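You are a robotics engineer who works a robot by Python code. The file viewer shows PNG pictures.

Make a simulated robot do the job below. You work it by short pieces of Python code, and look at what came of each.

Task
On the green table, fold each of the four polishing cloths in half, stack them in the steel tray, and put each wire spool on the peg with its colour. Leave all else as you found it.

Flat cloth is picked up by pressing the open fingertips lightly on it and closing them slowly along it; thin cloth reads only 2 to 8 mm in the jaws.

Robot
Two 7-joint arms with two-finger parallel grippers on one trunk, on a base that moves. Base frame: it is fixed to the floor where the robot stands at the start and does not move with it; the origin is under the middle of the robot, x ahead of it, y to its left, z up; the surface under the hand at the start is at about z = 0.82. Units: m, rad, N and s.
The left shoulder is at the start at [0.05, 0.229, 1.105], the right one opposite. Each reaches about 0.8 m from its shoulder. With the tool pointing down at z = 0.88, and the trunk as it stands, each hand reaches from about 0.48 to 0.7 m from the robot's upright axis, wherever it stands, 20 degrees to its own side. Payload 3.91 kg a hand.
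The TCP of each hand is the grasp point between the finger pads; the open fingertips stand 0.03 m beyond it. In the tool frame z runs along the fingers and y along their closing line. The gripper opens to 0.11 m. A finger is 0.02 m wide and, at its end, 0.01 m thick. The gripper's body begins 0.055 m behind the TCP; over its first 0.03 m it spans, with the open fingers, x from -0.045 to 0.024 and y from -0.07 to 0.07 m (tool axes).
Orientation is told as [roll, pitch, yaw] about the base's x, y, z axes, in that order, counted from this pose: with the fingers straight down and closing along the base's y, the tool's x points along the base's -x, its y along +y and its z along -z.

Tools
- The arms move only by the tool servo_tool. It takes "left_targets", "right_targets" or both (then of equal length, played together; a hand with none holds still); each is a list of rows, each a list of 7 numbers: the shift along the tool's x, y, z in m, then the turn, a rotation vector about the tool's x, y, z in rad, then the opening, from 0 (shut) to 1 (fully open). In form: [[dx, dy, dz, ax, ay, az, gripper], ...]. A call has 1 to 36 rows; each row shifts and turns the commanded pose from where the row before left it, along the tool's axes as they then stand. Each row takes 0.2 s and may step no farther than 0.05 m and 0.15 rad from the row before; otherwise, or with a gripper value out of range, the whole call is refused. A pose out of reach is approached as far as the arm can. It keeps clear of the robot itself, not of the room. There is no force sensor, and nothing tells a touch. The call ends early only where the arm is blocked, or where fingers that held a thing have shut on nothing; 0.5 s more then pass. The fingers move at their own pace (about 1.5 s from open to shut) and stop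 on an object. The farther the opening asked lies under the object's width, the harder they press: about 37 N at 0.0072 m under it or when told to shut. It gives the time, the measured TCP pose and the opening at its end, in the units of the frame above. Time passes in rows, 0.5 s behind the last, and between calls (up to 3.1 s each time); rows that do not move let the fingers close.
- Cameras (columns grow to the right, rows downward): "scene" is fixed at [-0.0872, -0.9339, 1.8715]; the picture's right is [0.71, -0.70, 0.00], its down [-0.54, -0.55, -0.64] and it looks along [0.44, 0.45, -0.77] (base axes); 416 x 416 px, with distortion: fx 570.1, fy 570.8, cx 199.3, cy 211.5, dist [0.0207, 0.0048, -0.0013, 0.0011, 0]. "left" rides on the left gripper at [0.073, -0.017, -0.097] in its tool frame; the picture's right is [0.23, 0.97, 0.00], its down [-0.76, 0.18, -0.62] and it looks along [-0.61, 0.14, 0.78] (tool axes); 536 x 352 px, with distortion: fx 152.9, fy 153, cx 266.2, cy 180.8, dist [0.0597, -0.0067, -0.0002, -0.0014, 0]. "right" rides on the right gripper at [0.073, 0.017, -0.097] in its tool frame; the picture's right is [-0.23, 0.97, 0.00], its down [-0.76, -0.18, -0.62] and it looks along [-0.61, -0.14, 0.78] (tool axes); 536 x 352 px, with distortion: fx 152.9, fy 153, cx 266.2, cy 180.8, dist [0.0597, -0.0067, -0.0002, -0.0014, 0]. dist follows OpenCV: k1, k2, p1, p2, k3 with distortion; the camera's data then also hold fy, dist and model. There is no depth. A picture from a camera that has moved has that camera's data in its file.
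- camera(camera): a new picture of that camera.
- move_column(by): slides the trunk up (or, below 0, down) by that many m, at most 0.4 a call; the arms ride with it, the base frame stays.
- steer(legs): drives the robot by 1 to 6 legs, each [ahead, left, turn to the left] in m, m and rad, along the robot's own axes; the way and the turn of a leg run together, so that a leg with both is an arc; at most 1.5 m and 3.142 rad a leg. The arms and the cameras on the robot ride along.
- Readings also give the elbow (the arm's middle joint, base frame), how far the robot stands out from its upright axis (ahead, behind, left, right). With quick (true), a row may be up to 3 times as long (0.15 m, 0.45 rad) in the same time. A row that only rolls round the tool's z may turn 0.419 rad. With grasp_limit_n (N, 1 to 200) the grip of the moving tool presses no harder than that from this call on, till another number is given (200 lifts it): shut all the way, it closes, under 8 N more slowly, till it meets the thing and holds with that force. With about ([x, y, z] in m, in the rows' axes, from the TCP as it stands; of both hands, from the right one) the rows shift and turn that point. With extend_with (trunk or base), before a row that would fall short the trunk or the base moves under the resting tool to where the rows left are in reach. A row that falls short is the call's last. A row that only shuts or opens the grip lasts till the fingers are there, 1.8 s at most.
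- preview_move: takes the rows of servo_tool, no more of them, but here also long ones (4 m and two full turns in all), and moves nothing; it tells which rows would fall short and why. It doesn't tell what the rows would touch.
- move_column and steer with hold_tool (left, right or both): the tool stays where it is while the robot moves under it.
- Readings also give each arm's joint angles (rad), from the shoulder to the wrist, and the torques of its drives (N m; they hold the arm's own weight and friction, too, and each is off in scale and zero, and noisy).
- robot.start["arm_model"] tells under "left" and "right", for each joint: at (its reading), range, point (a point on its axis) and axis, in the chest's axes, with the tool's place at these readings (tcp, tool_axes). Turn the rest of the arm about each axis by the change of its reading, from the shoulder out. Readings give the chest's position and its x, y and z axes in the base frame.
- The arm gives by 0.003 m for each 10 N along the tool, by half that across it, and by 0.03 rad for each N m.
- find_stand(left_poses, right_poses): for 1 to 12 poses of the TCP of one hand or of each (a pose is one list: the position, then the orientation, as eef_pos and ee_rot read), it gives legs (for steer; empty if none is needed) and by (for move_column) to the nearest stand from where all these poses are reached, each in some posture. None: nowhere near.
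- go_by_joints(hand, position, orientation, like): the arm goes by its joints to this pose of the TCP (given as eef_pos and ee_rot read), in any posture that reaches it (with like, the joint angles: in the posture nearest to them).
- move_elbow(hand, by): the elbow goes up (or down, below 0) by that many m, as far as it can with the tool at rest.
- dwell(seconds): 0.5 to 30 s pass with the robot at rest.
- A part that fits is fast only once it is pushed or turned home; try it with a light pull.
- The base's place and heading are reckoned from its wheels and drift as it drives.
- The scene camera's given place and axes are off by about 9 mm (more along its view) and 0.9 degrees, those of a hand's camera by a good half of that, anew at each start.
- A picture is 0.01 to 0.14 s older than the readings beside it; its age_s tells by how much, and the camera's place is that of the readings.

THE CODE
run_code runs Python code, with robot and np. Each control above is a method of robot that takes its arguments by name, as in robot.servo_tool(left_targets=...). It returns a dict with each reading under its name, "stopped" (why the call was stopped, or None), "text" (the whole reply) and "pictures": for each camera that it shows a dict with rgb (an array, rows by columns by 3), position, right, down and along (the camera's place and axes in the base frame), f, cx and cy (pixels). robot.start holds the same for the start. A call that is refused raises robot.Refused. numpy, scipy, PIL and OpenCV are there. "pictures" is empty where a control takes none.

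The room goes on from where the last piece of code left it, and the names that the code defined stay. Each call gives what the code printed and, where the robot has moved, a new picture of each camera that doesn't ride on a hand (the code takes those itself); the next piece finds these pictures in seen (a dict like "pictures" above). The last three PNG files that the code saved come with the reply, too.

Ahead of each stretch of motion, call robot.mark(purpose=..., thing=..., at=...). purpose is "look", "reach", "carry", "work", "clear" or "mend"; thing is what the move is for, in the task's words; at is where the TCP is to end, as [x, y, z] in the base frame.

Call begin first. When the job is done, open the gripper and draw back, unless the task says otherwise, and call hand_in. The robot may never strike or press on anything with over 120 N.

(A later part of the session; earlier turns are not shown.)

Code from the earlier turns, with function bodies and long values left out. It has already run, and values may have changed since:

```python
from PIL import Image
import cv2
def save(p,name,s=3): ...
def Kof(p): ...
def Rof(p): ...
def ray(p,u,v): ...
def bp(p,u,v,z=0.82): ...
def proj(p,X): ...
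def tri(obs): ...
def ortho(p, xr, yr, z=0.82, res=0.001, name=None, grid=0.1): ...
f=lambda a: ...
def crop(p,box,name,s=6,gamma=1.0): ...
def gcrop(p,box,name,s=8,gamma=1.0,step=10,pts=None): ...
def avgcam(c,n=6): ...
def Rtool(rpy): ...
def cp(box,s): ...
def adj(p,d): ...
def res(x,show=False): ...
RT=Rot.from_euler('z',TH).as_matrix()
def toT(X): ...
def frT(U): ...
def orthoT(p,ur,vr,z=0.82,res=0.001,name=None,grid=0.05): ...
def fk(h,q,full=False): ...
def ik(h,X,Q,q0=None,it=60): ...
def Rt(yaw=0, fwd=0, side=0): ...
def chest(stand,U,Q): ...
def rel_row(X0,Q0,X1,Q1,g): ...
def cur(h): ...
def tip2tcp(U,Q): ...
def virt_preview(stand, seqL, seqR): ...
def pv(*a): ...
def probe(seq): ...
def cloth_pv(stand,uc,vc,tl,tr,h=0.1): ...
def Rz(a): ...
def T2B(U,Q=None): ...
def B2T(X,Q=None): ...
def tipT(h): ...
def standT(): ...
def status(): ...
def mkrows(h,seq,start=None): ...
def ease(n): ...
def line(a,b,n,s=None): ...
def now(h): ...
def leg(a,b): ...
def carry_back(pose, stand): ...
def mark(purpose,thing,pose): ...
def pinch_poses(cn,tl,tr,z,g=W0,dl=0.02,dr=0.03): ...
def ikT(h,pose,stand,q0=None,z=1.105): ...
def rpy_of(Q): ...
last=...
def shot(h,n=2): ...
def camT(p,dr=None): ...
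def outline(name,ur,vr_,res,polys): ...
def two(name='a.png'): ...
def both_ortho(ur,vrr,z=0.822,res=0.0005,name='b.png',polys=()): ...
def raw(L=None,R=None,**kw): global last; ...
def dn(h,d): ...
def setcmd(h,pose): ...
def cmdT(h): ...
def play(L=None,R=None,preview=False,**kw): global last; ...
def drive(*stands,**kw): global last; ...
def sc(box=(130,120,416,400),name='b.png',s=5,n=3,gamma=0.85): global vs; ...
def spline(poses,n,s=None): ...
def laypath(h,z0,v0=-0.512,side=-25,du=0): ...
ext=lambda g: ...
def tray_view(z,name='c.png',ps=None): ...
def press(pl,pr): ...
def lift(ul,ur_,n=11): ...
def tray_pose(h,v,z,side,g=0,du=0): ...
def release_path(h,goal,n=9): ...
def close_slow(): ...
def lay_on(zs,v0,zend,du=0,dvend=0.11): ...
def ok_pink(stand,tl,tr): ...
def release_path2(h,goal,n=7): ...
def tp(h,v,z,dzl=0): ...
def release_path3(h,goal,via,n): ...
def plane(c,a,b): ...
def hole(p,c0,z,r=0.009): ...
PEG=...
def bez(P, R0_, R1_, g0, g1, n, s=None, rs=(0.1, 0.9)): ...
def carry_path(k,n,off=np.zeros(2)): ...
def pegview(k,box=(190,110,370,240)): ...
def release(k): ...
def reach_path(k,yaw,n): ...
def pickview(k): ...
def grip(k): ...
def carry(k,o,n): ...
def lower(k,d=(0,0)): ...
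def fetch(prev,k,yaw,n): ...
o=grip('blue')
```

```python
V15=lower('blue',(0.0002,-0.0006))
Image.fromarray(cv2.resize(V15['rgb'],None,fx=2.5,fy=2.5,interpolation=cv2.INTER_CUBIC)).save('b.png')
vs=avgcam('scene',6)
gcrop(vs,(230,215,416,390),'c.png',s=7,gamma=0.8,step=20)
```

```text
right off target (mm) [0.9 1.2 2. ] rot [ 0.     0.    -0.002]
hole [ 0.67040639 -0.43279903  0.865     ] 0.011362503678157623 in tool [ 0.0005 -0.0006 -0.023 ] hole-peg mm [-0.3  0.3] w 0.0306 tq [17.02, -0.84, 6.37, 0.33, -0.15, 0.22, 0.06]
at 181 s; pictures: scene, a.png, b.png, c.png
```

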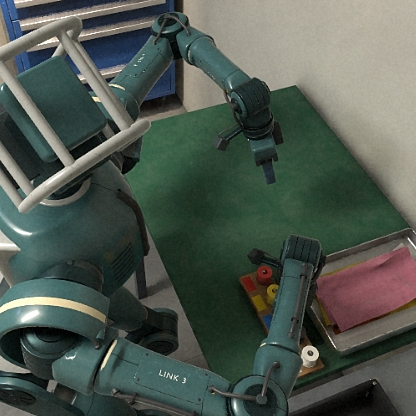

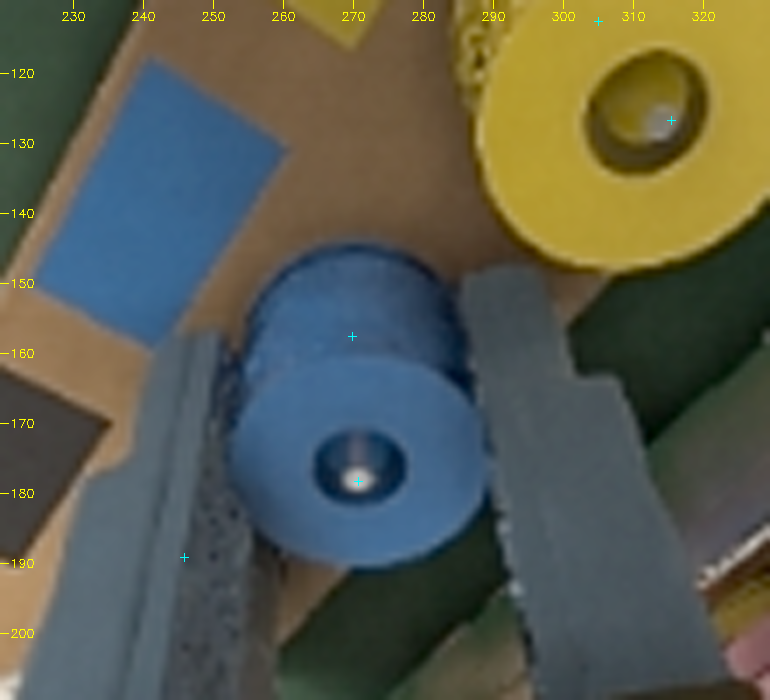

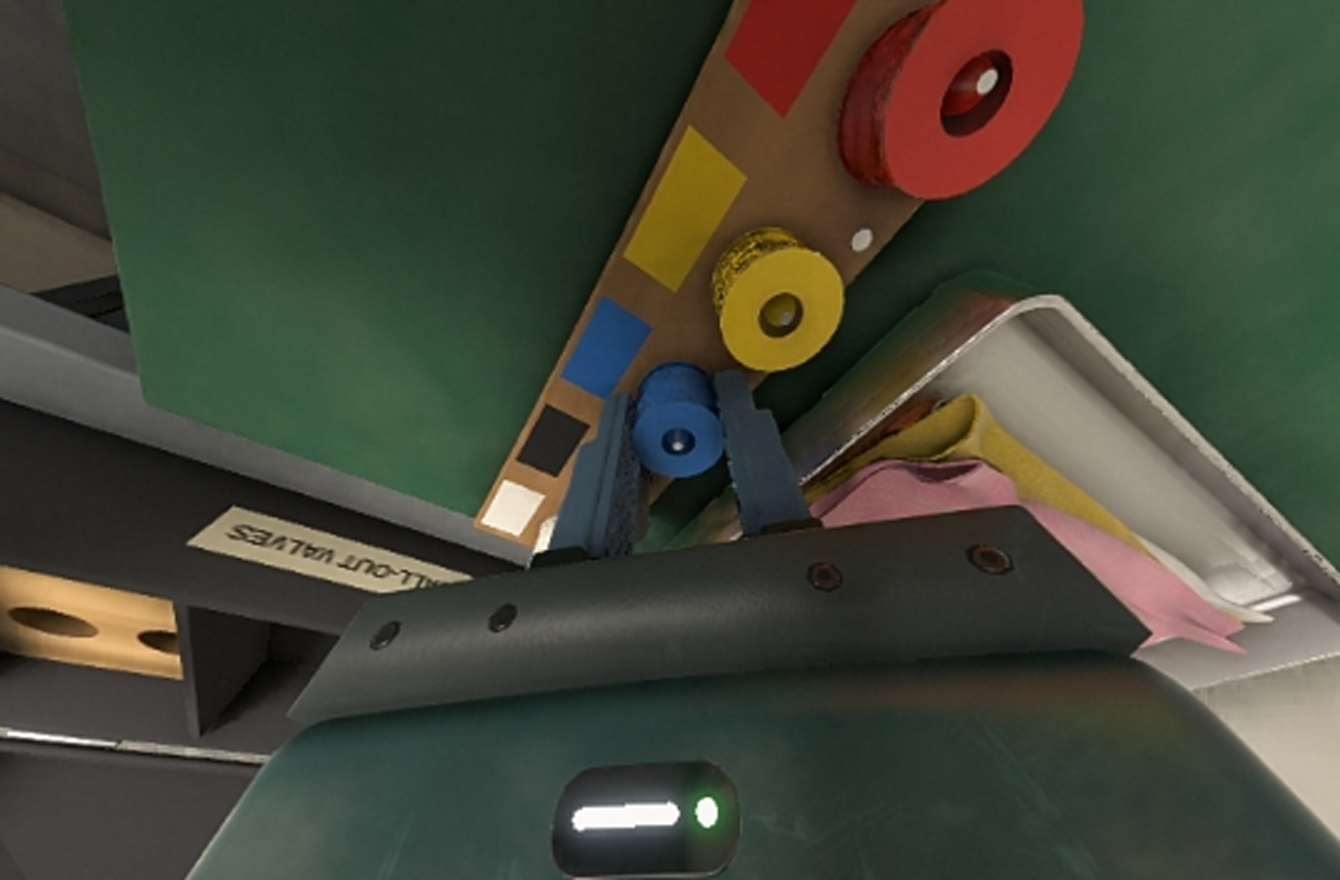

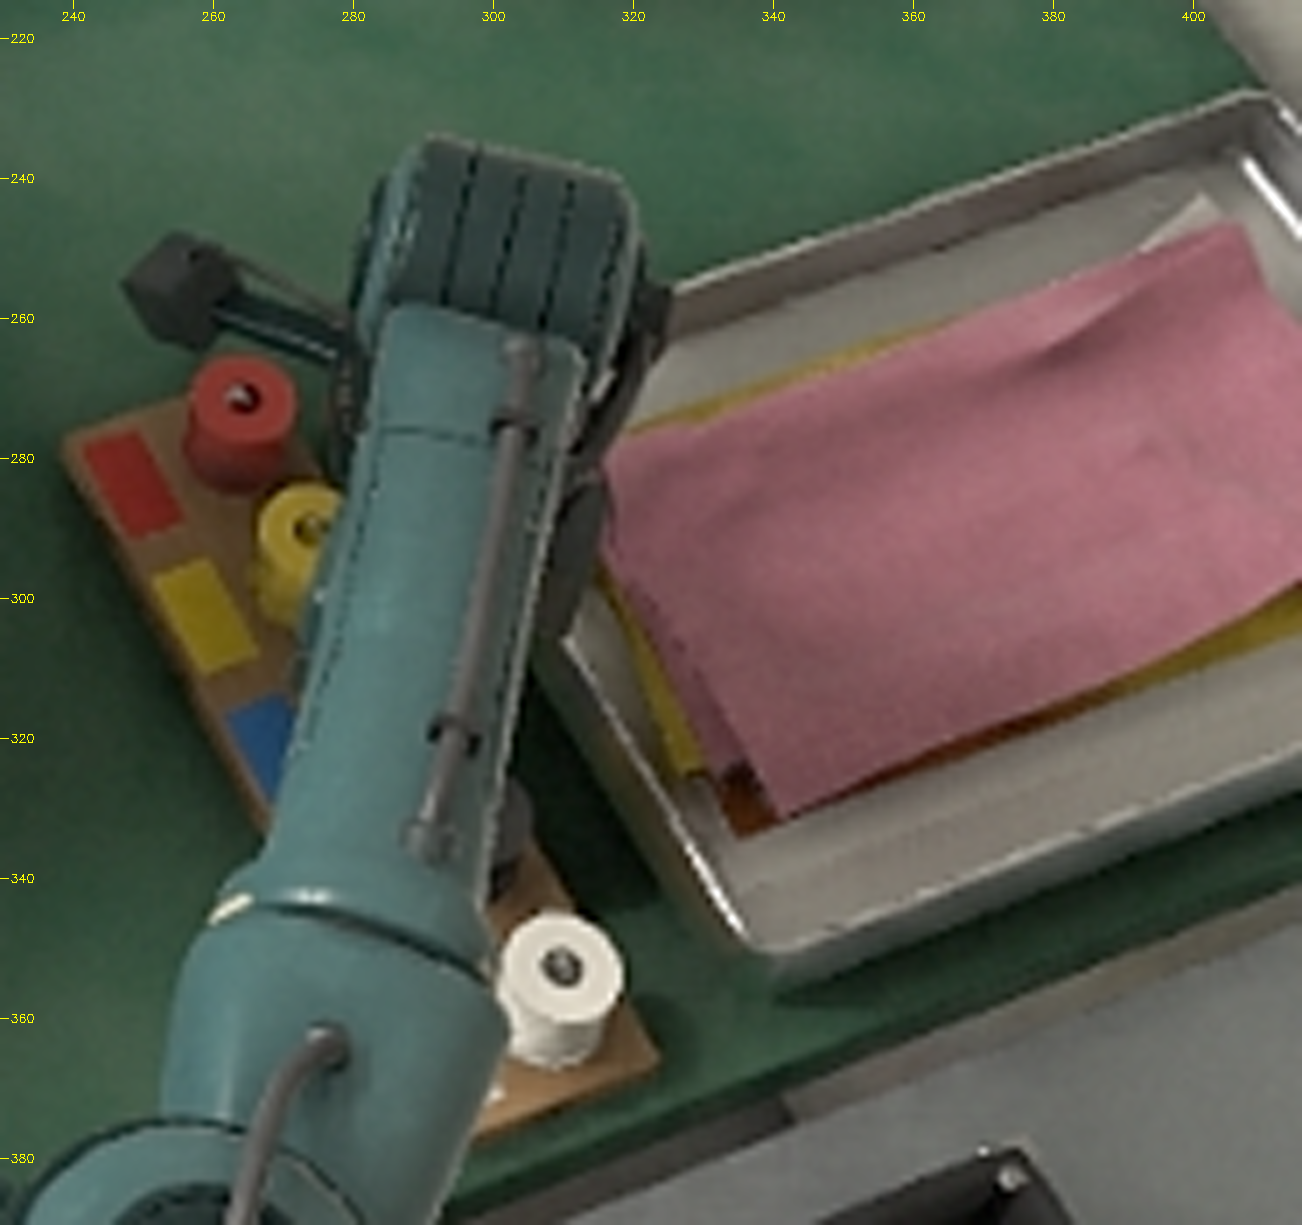

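```python
vl=shot('left',4)
Image.fromarray(cv2.resize(vl['rgb'],None,fx=2.5,fy=2.5,interpolation=cv2.INTER_CUBIC)).save('a.png')
gcrop(V15,(310,140,536,290),'b.png',s=6,gamma=0.8)
```

```text
at 181 s; pictures: a.png, b.png
```

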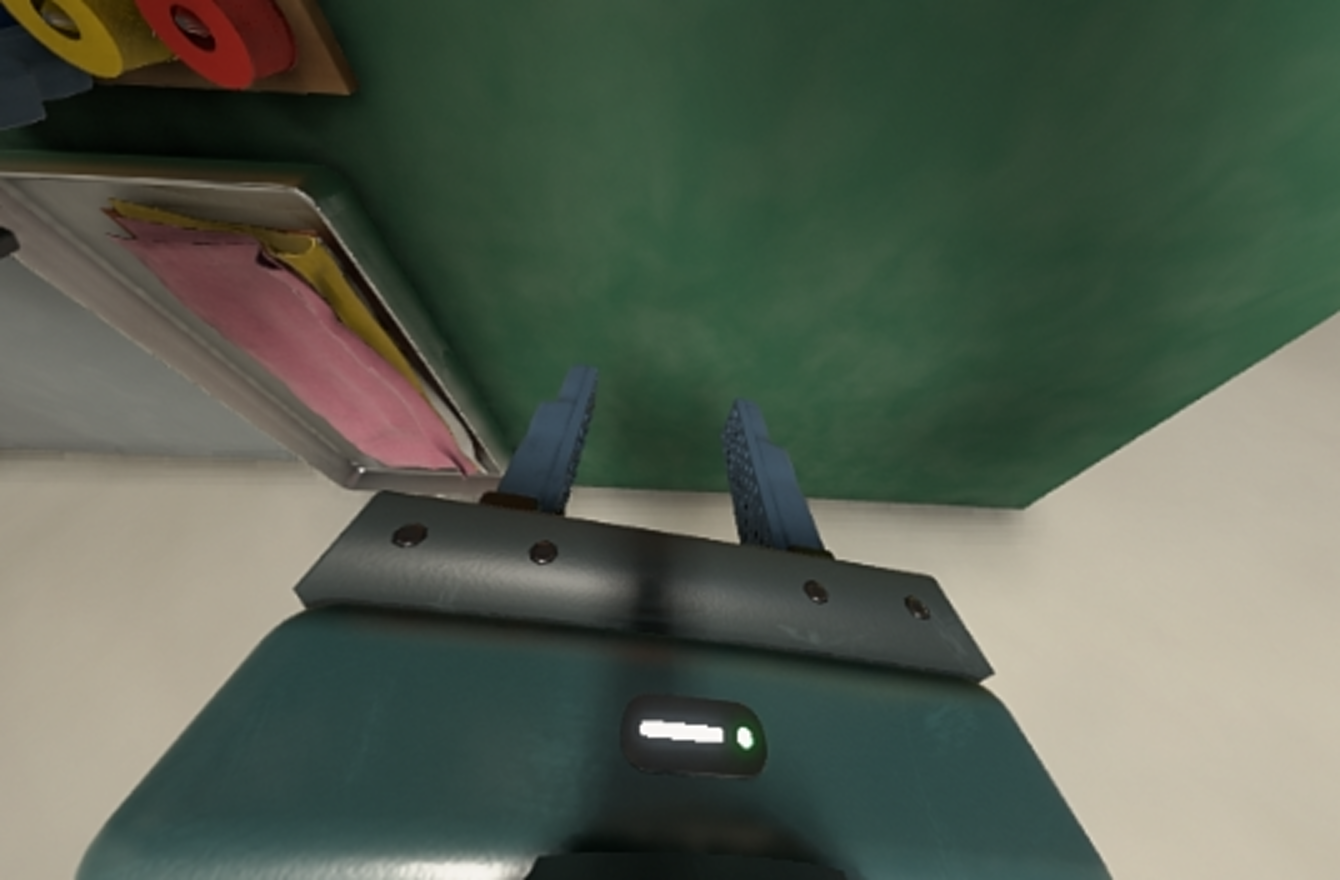

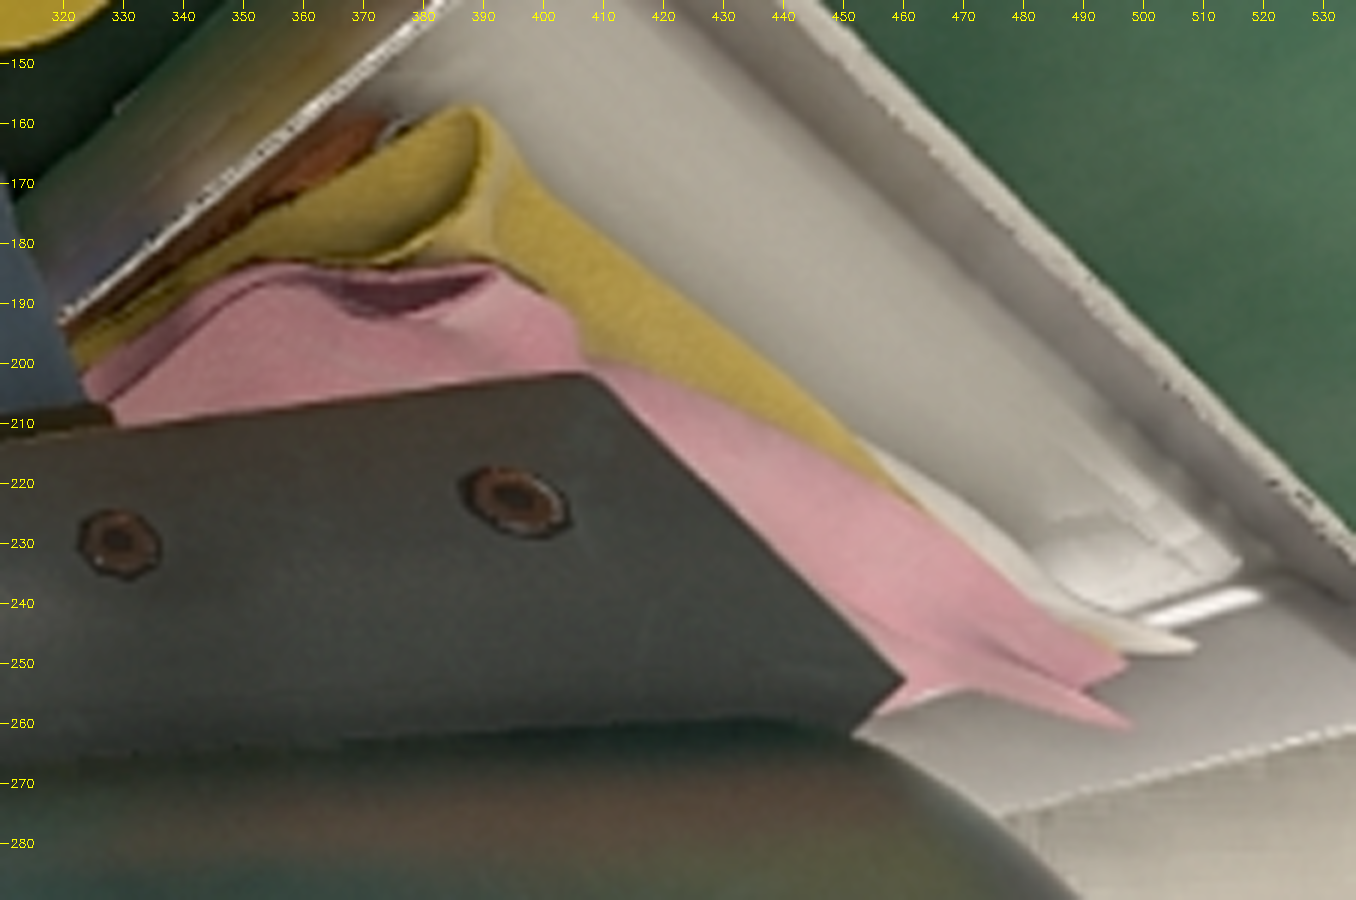

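```python
release('blue'); assert last['right_width']>0.042
a=cmdT('right'); e=np.array([0.635,-0.425,0.985])
path=bez([a[0],[*a[0][:2],0.90],[*a[0][:2],0.95],e],a[1],Rt(-30,20),a[2],0.8,11,rs=(0.3,1.0))
t=play(R=path,preview=True); print(t); assert 'every row is in reach' in t
mark('clear','blue wire spool',path[-1]); play(R=path,grasp_limit_n=200)
status()
vr=shot('right',4); vs=avgcam('scene',6)
Image.fromarray(cv2.resize(vr['rgb'],None,fx=2.5,fy=2.5,interpolation=cv2.INTER_CUBIC)).save('a.png')
gcrop(vs,(230,215,416,390),'b.png',s=7,gamma=0.8,step=20)
tray_view(0.842)
```

```text
right off target (mm) [1.  1.  0.7] rot [ 0.     0.    -0.002]
every row is in reach
right off target (mm) [0.8 0.7 0.5] rot [-0.003  0.003  0.001]
left tip [ 0.7609 -0.1488  0.9599] z-axis [ 0.25  -0.073 -0.965] w 0.0541 q [ 1.84  1.18 -1.62  2.22 -1.61  1.57 -1.93]
right tip [ 0.6358 -0.4243  0.9855] z-axis [ 0.294 -0.173 -0.94 ] w 0.0881 q [ 1.73  0.38 -1.43  2.02  1.45 -1.74  1.7 ]
t 184.4 stand [  0.279  -0.221 -24.78 ] chest z 1.1036 stopped None
at 184 s; pictures: scene, a.png, b.png, c.png
```

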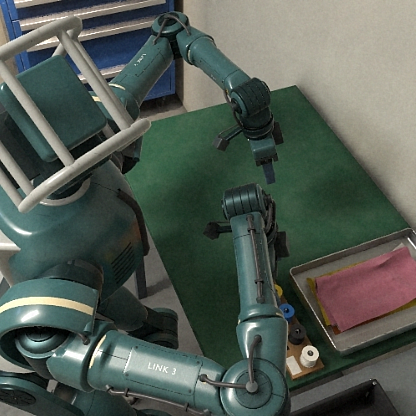

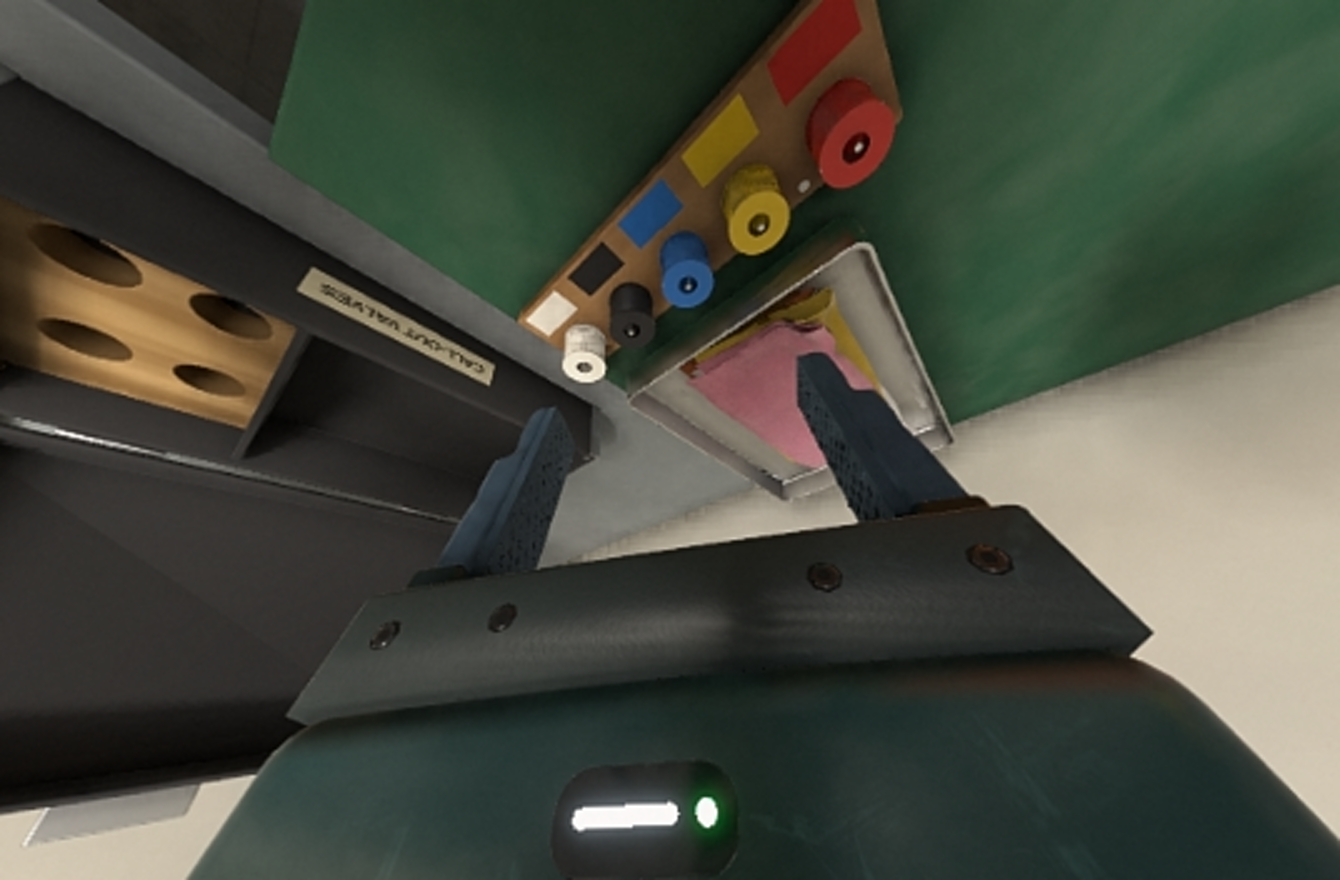

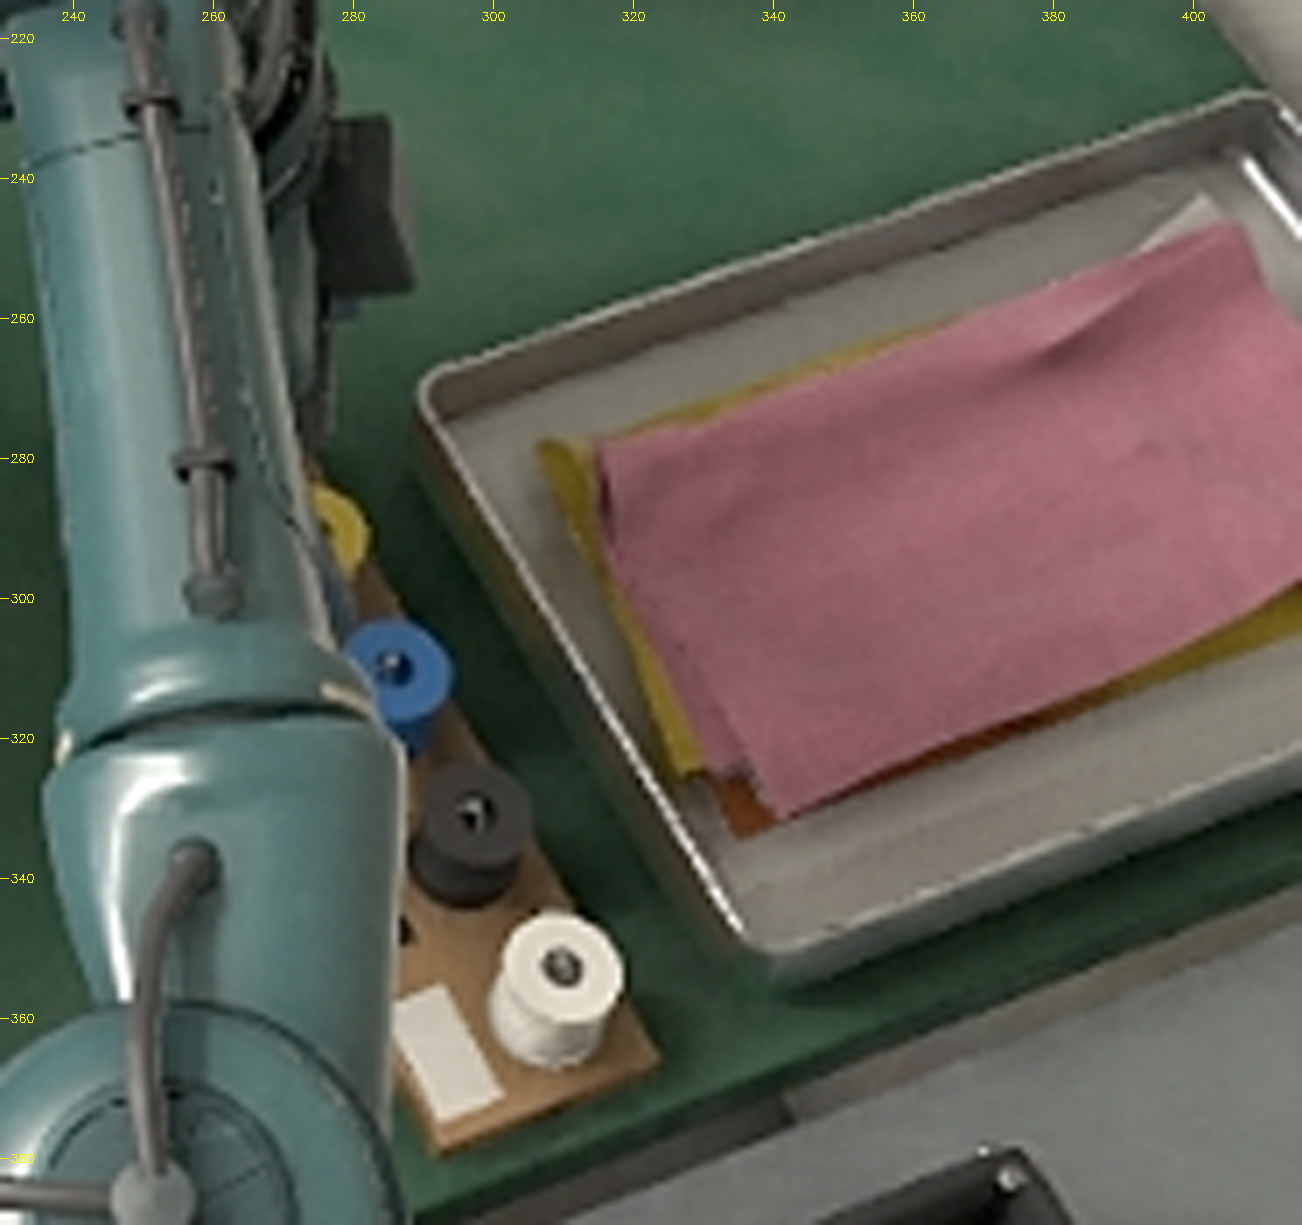

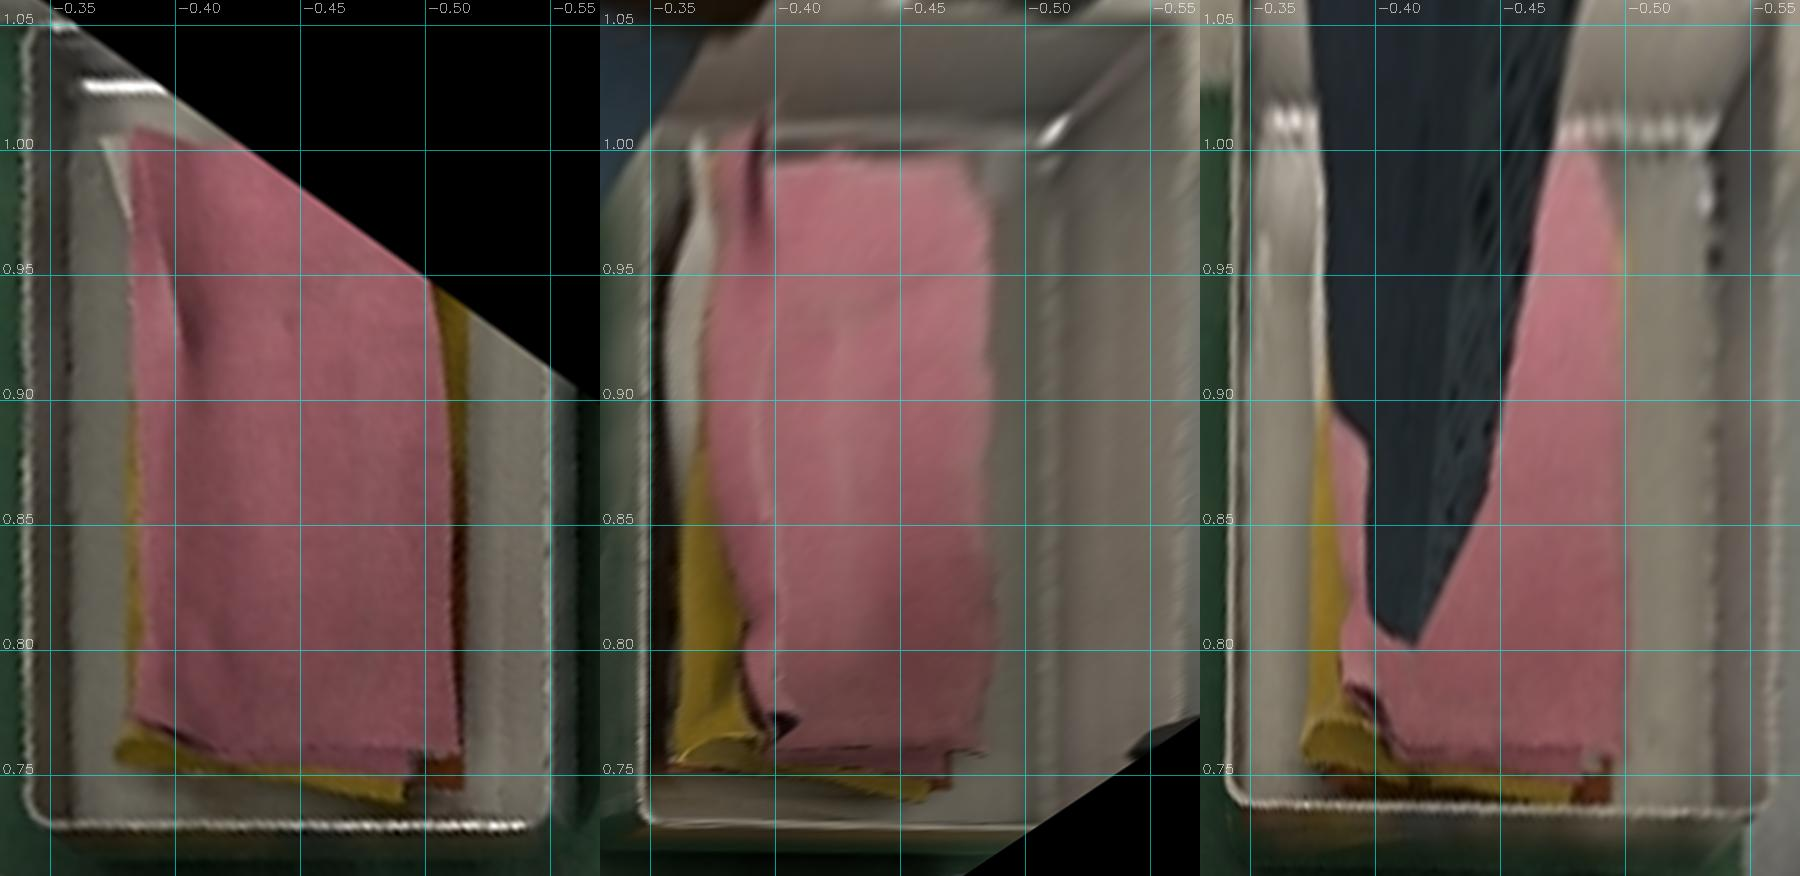

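```python
s0=robot.start['pictures']['scene']['rgb']
Image.fromarray(cv2.resize(np.hstack([s0,vs['rgb']]),None,fx=2,fy=2,interpolation=cv2.INTER_CUBIC)).save('a.png')
for k in PEG:
    h,d=hole(vr,np.r_[PEG[k],0.8645],0.8645); print(k,np.round((h[:2]-PEG[k])*1000,1),round(d,4))
gcrop(vr,(195,0,375,165),'b.png',s=7,gamma=0.8,step=20)
```

```text
red [0.6 0. ] 0.0114
yellow [-1.4  0.6] 0.0116
blue [0.2 1.1] 0.0117
black [-0.2  2.8] 0.0132
white [-0.1  2.4] 0.0119
at 184 s; pictures: a.png, b.png
```

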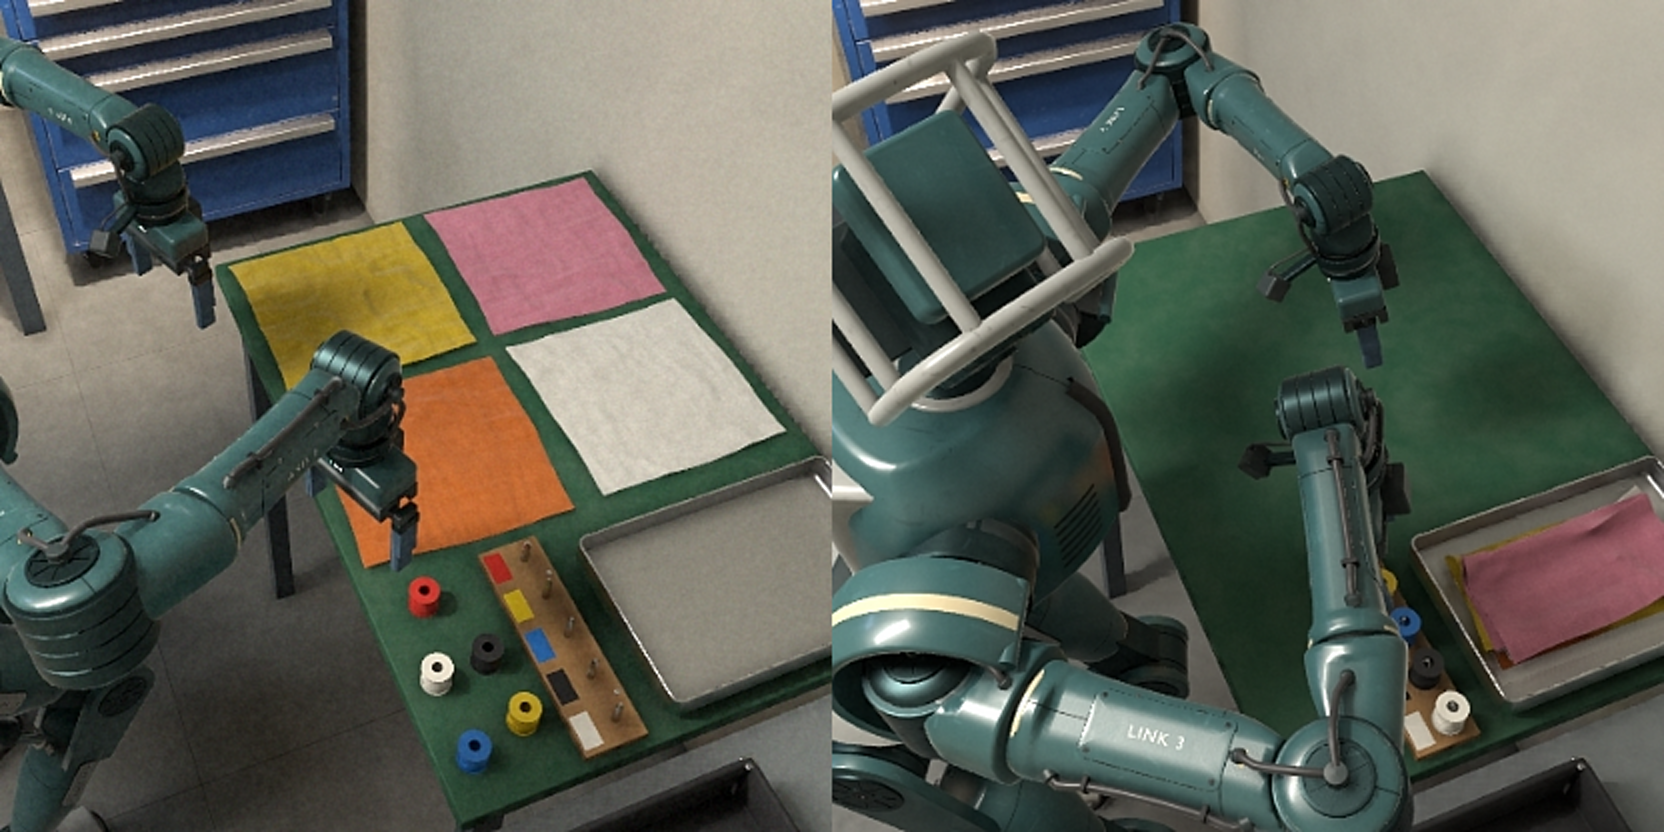

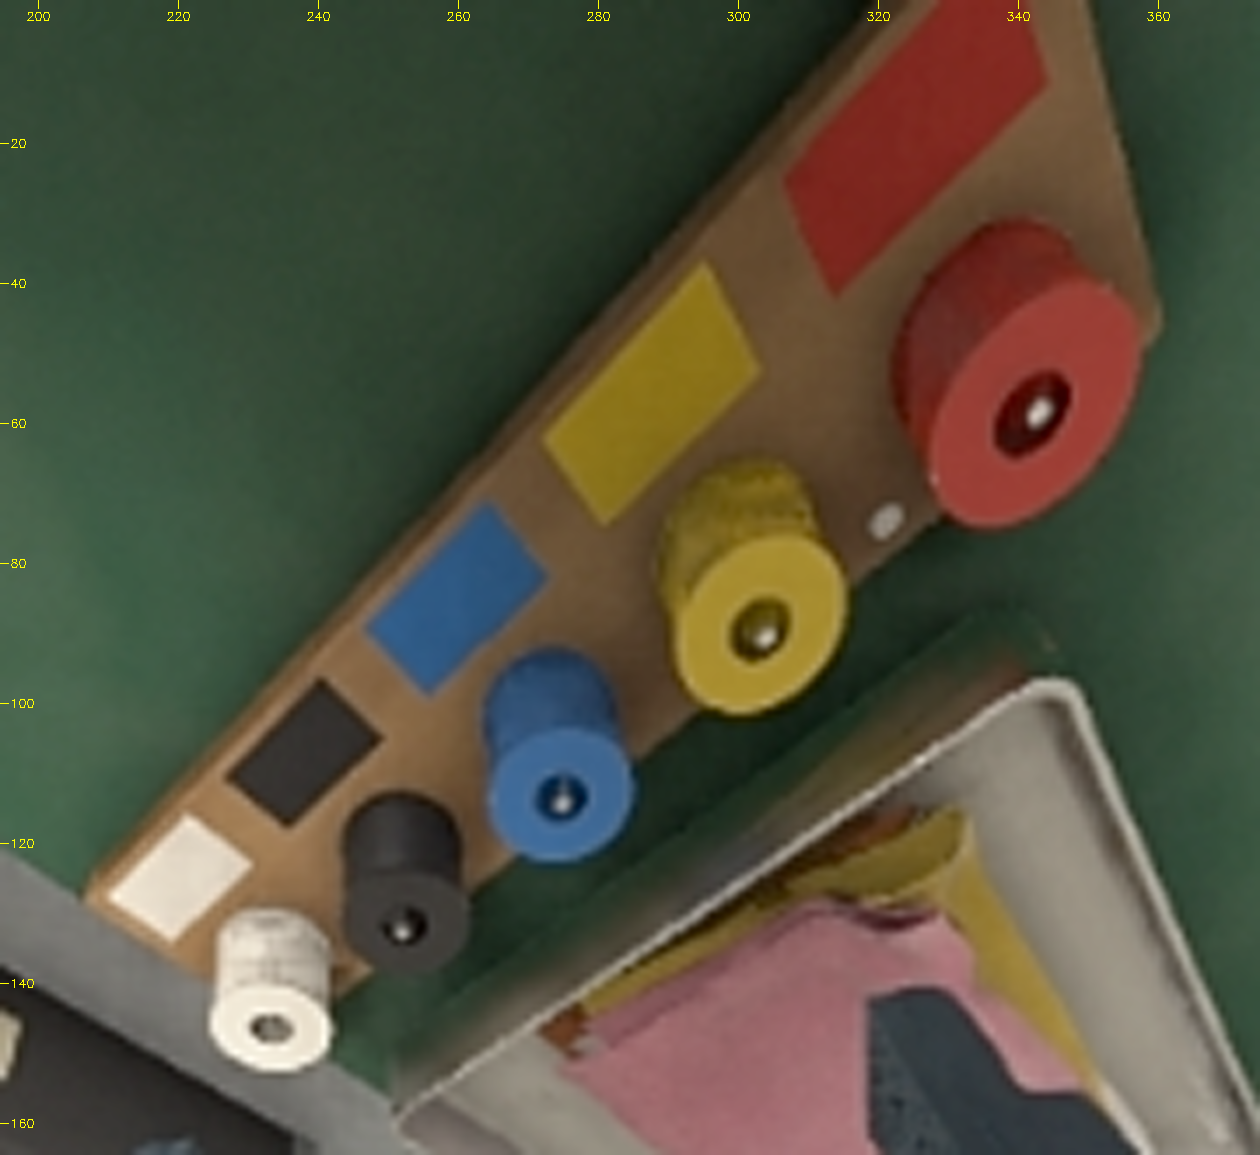

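Request:
hand_in()

```text
Handed in.
```

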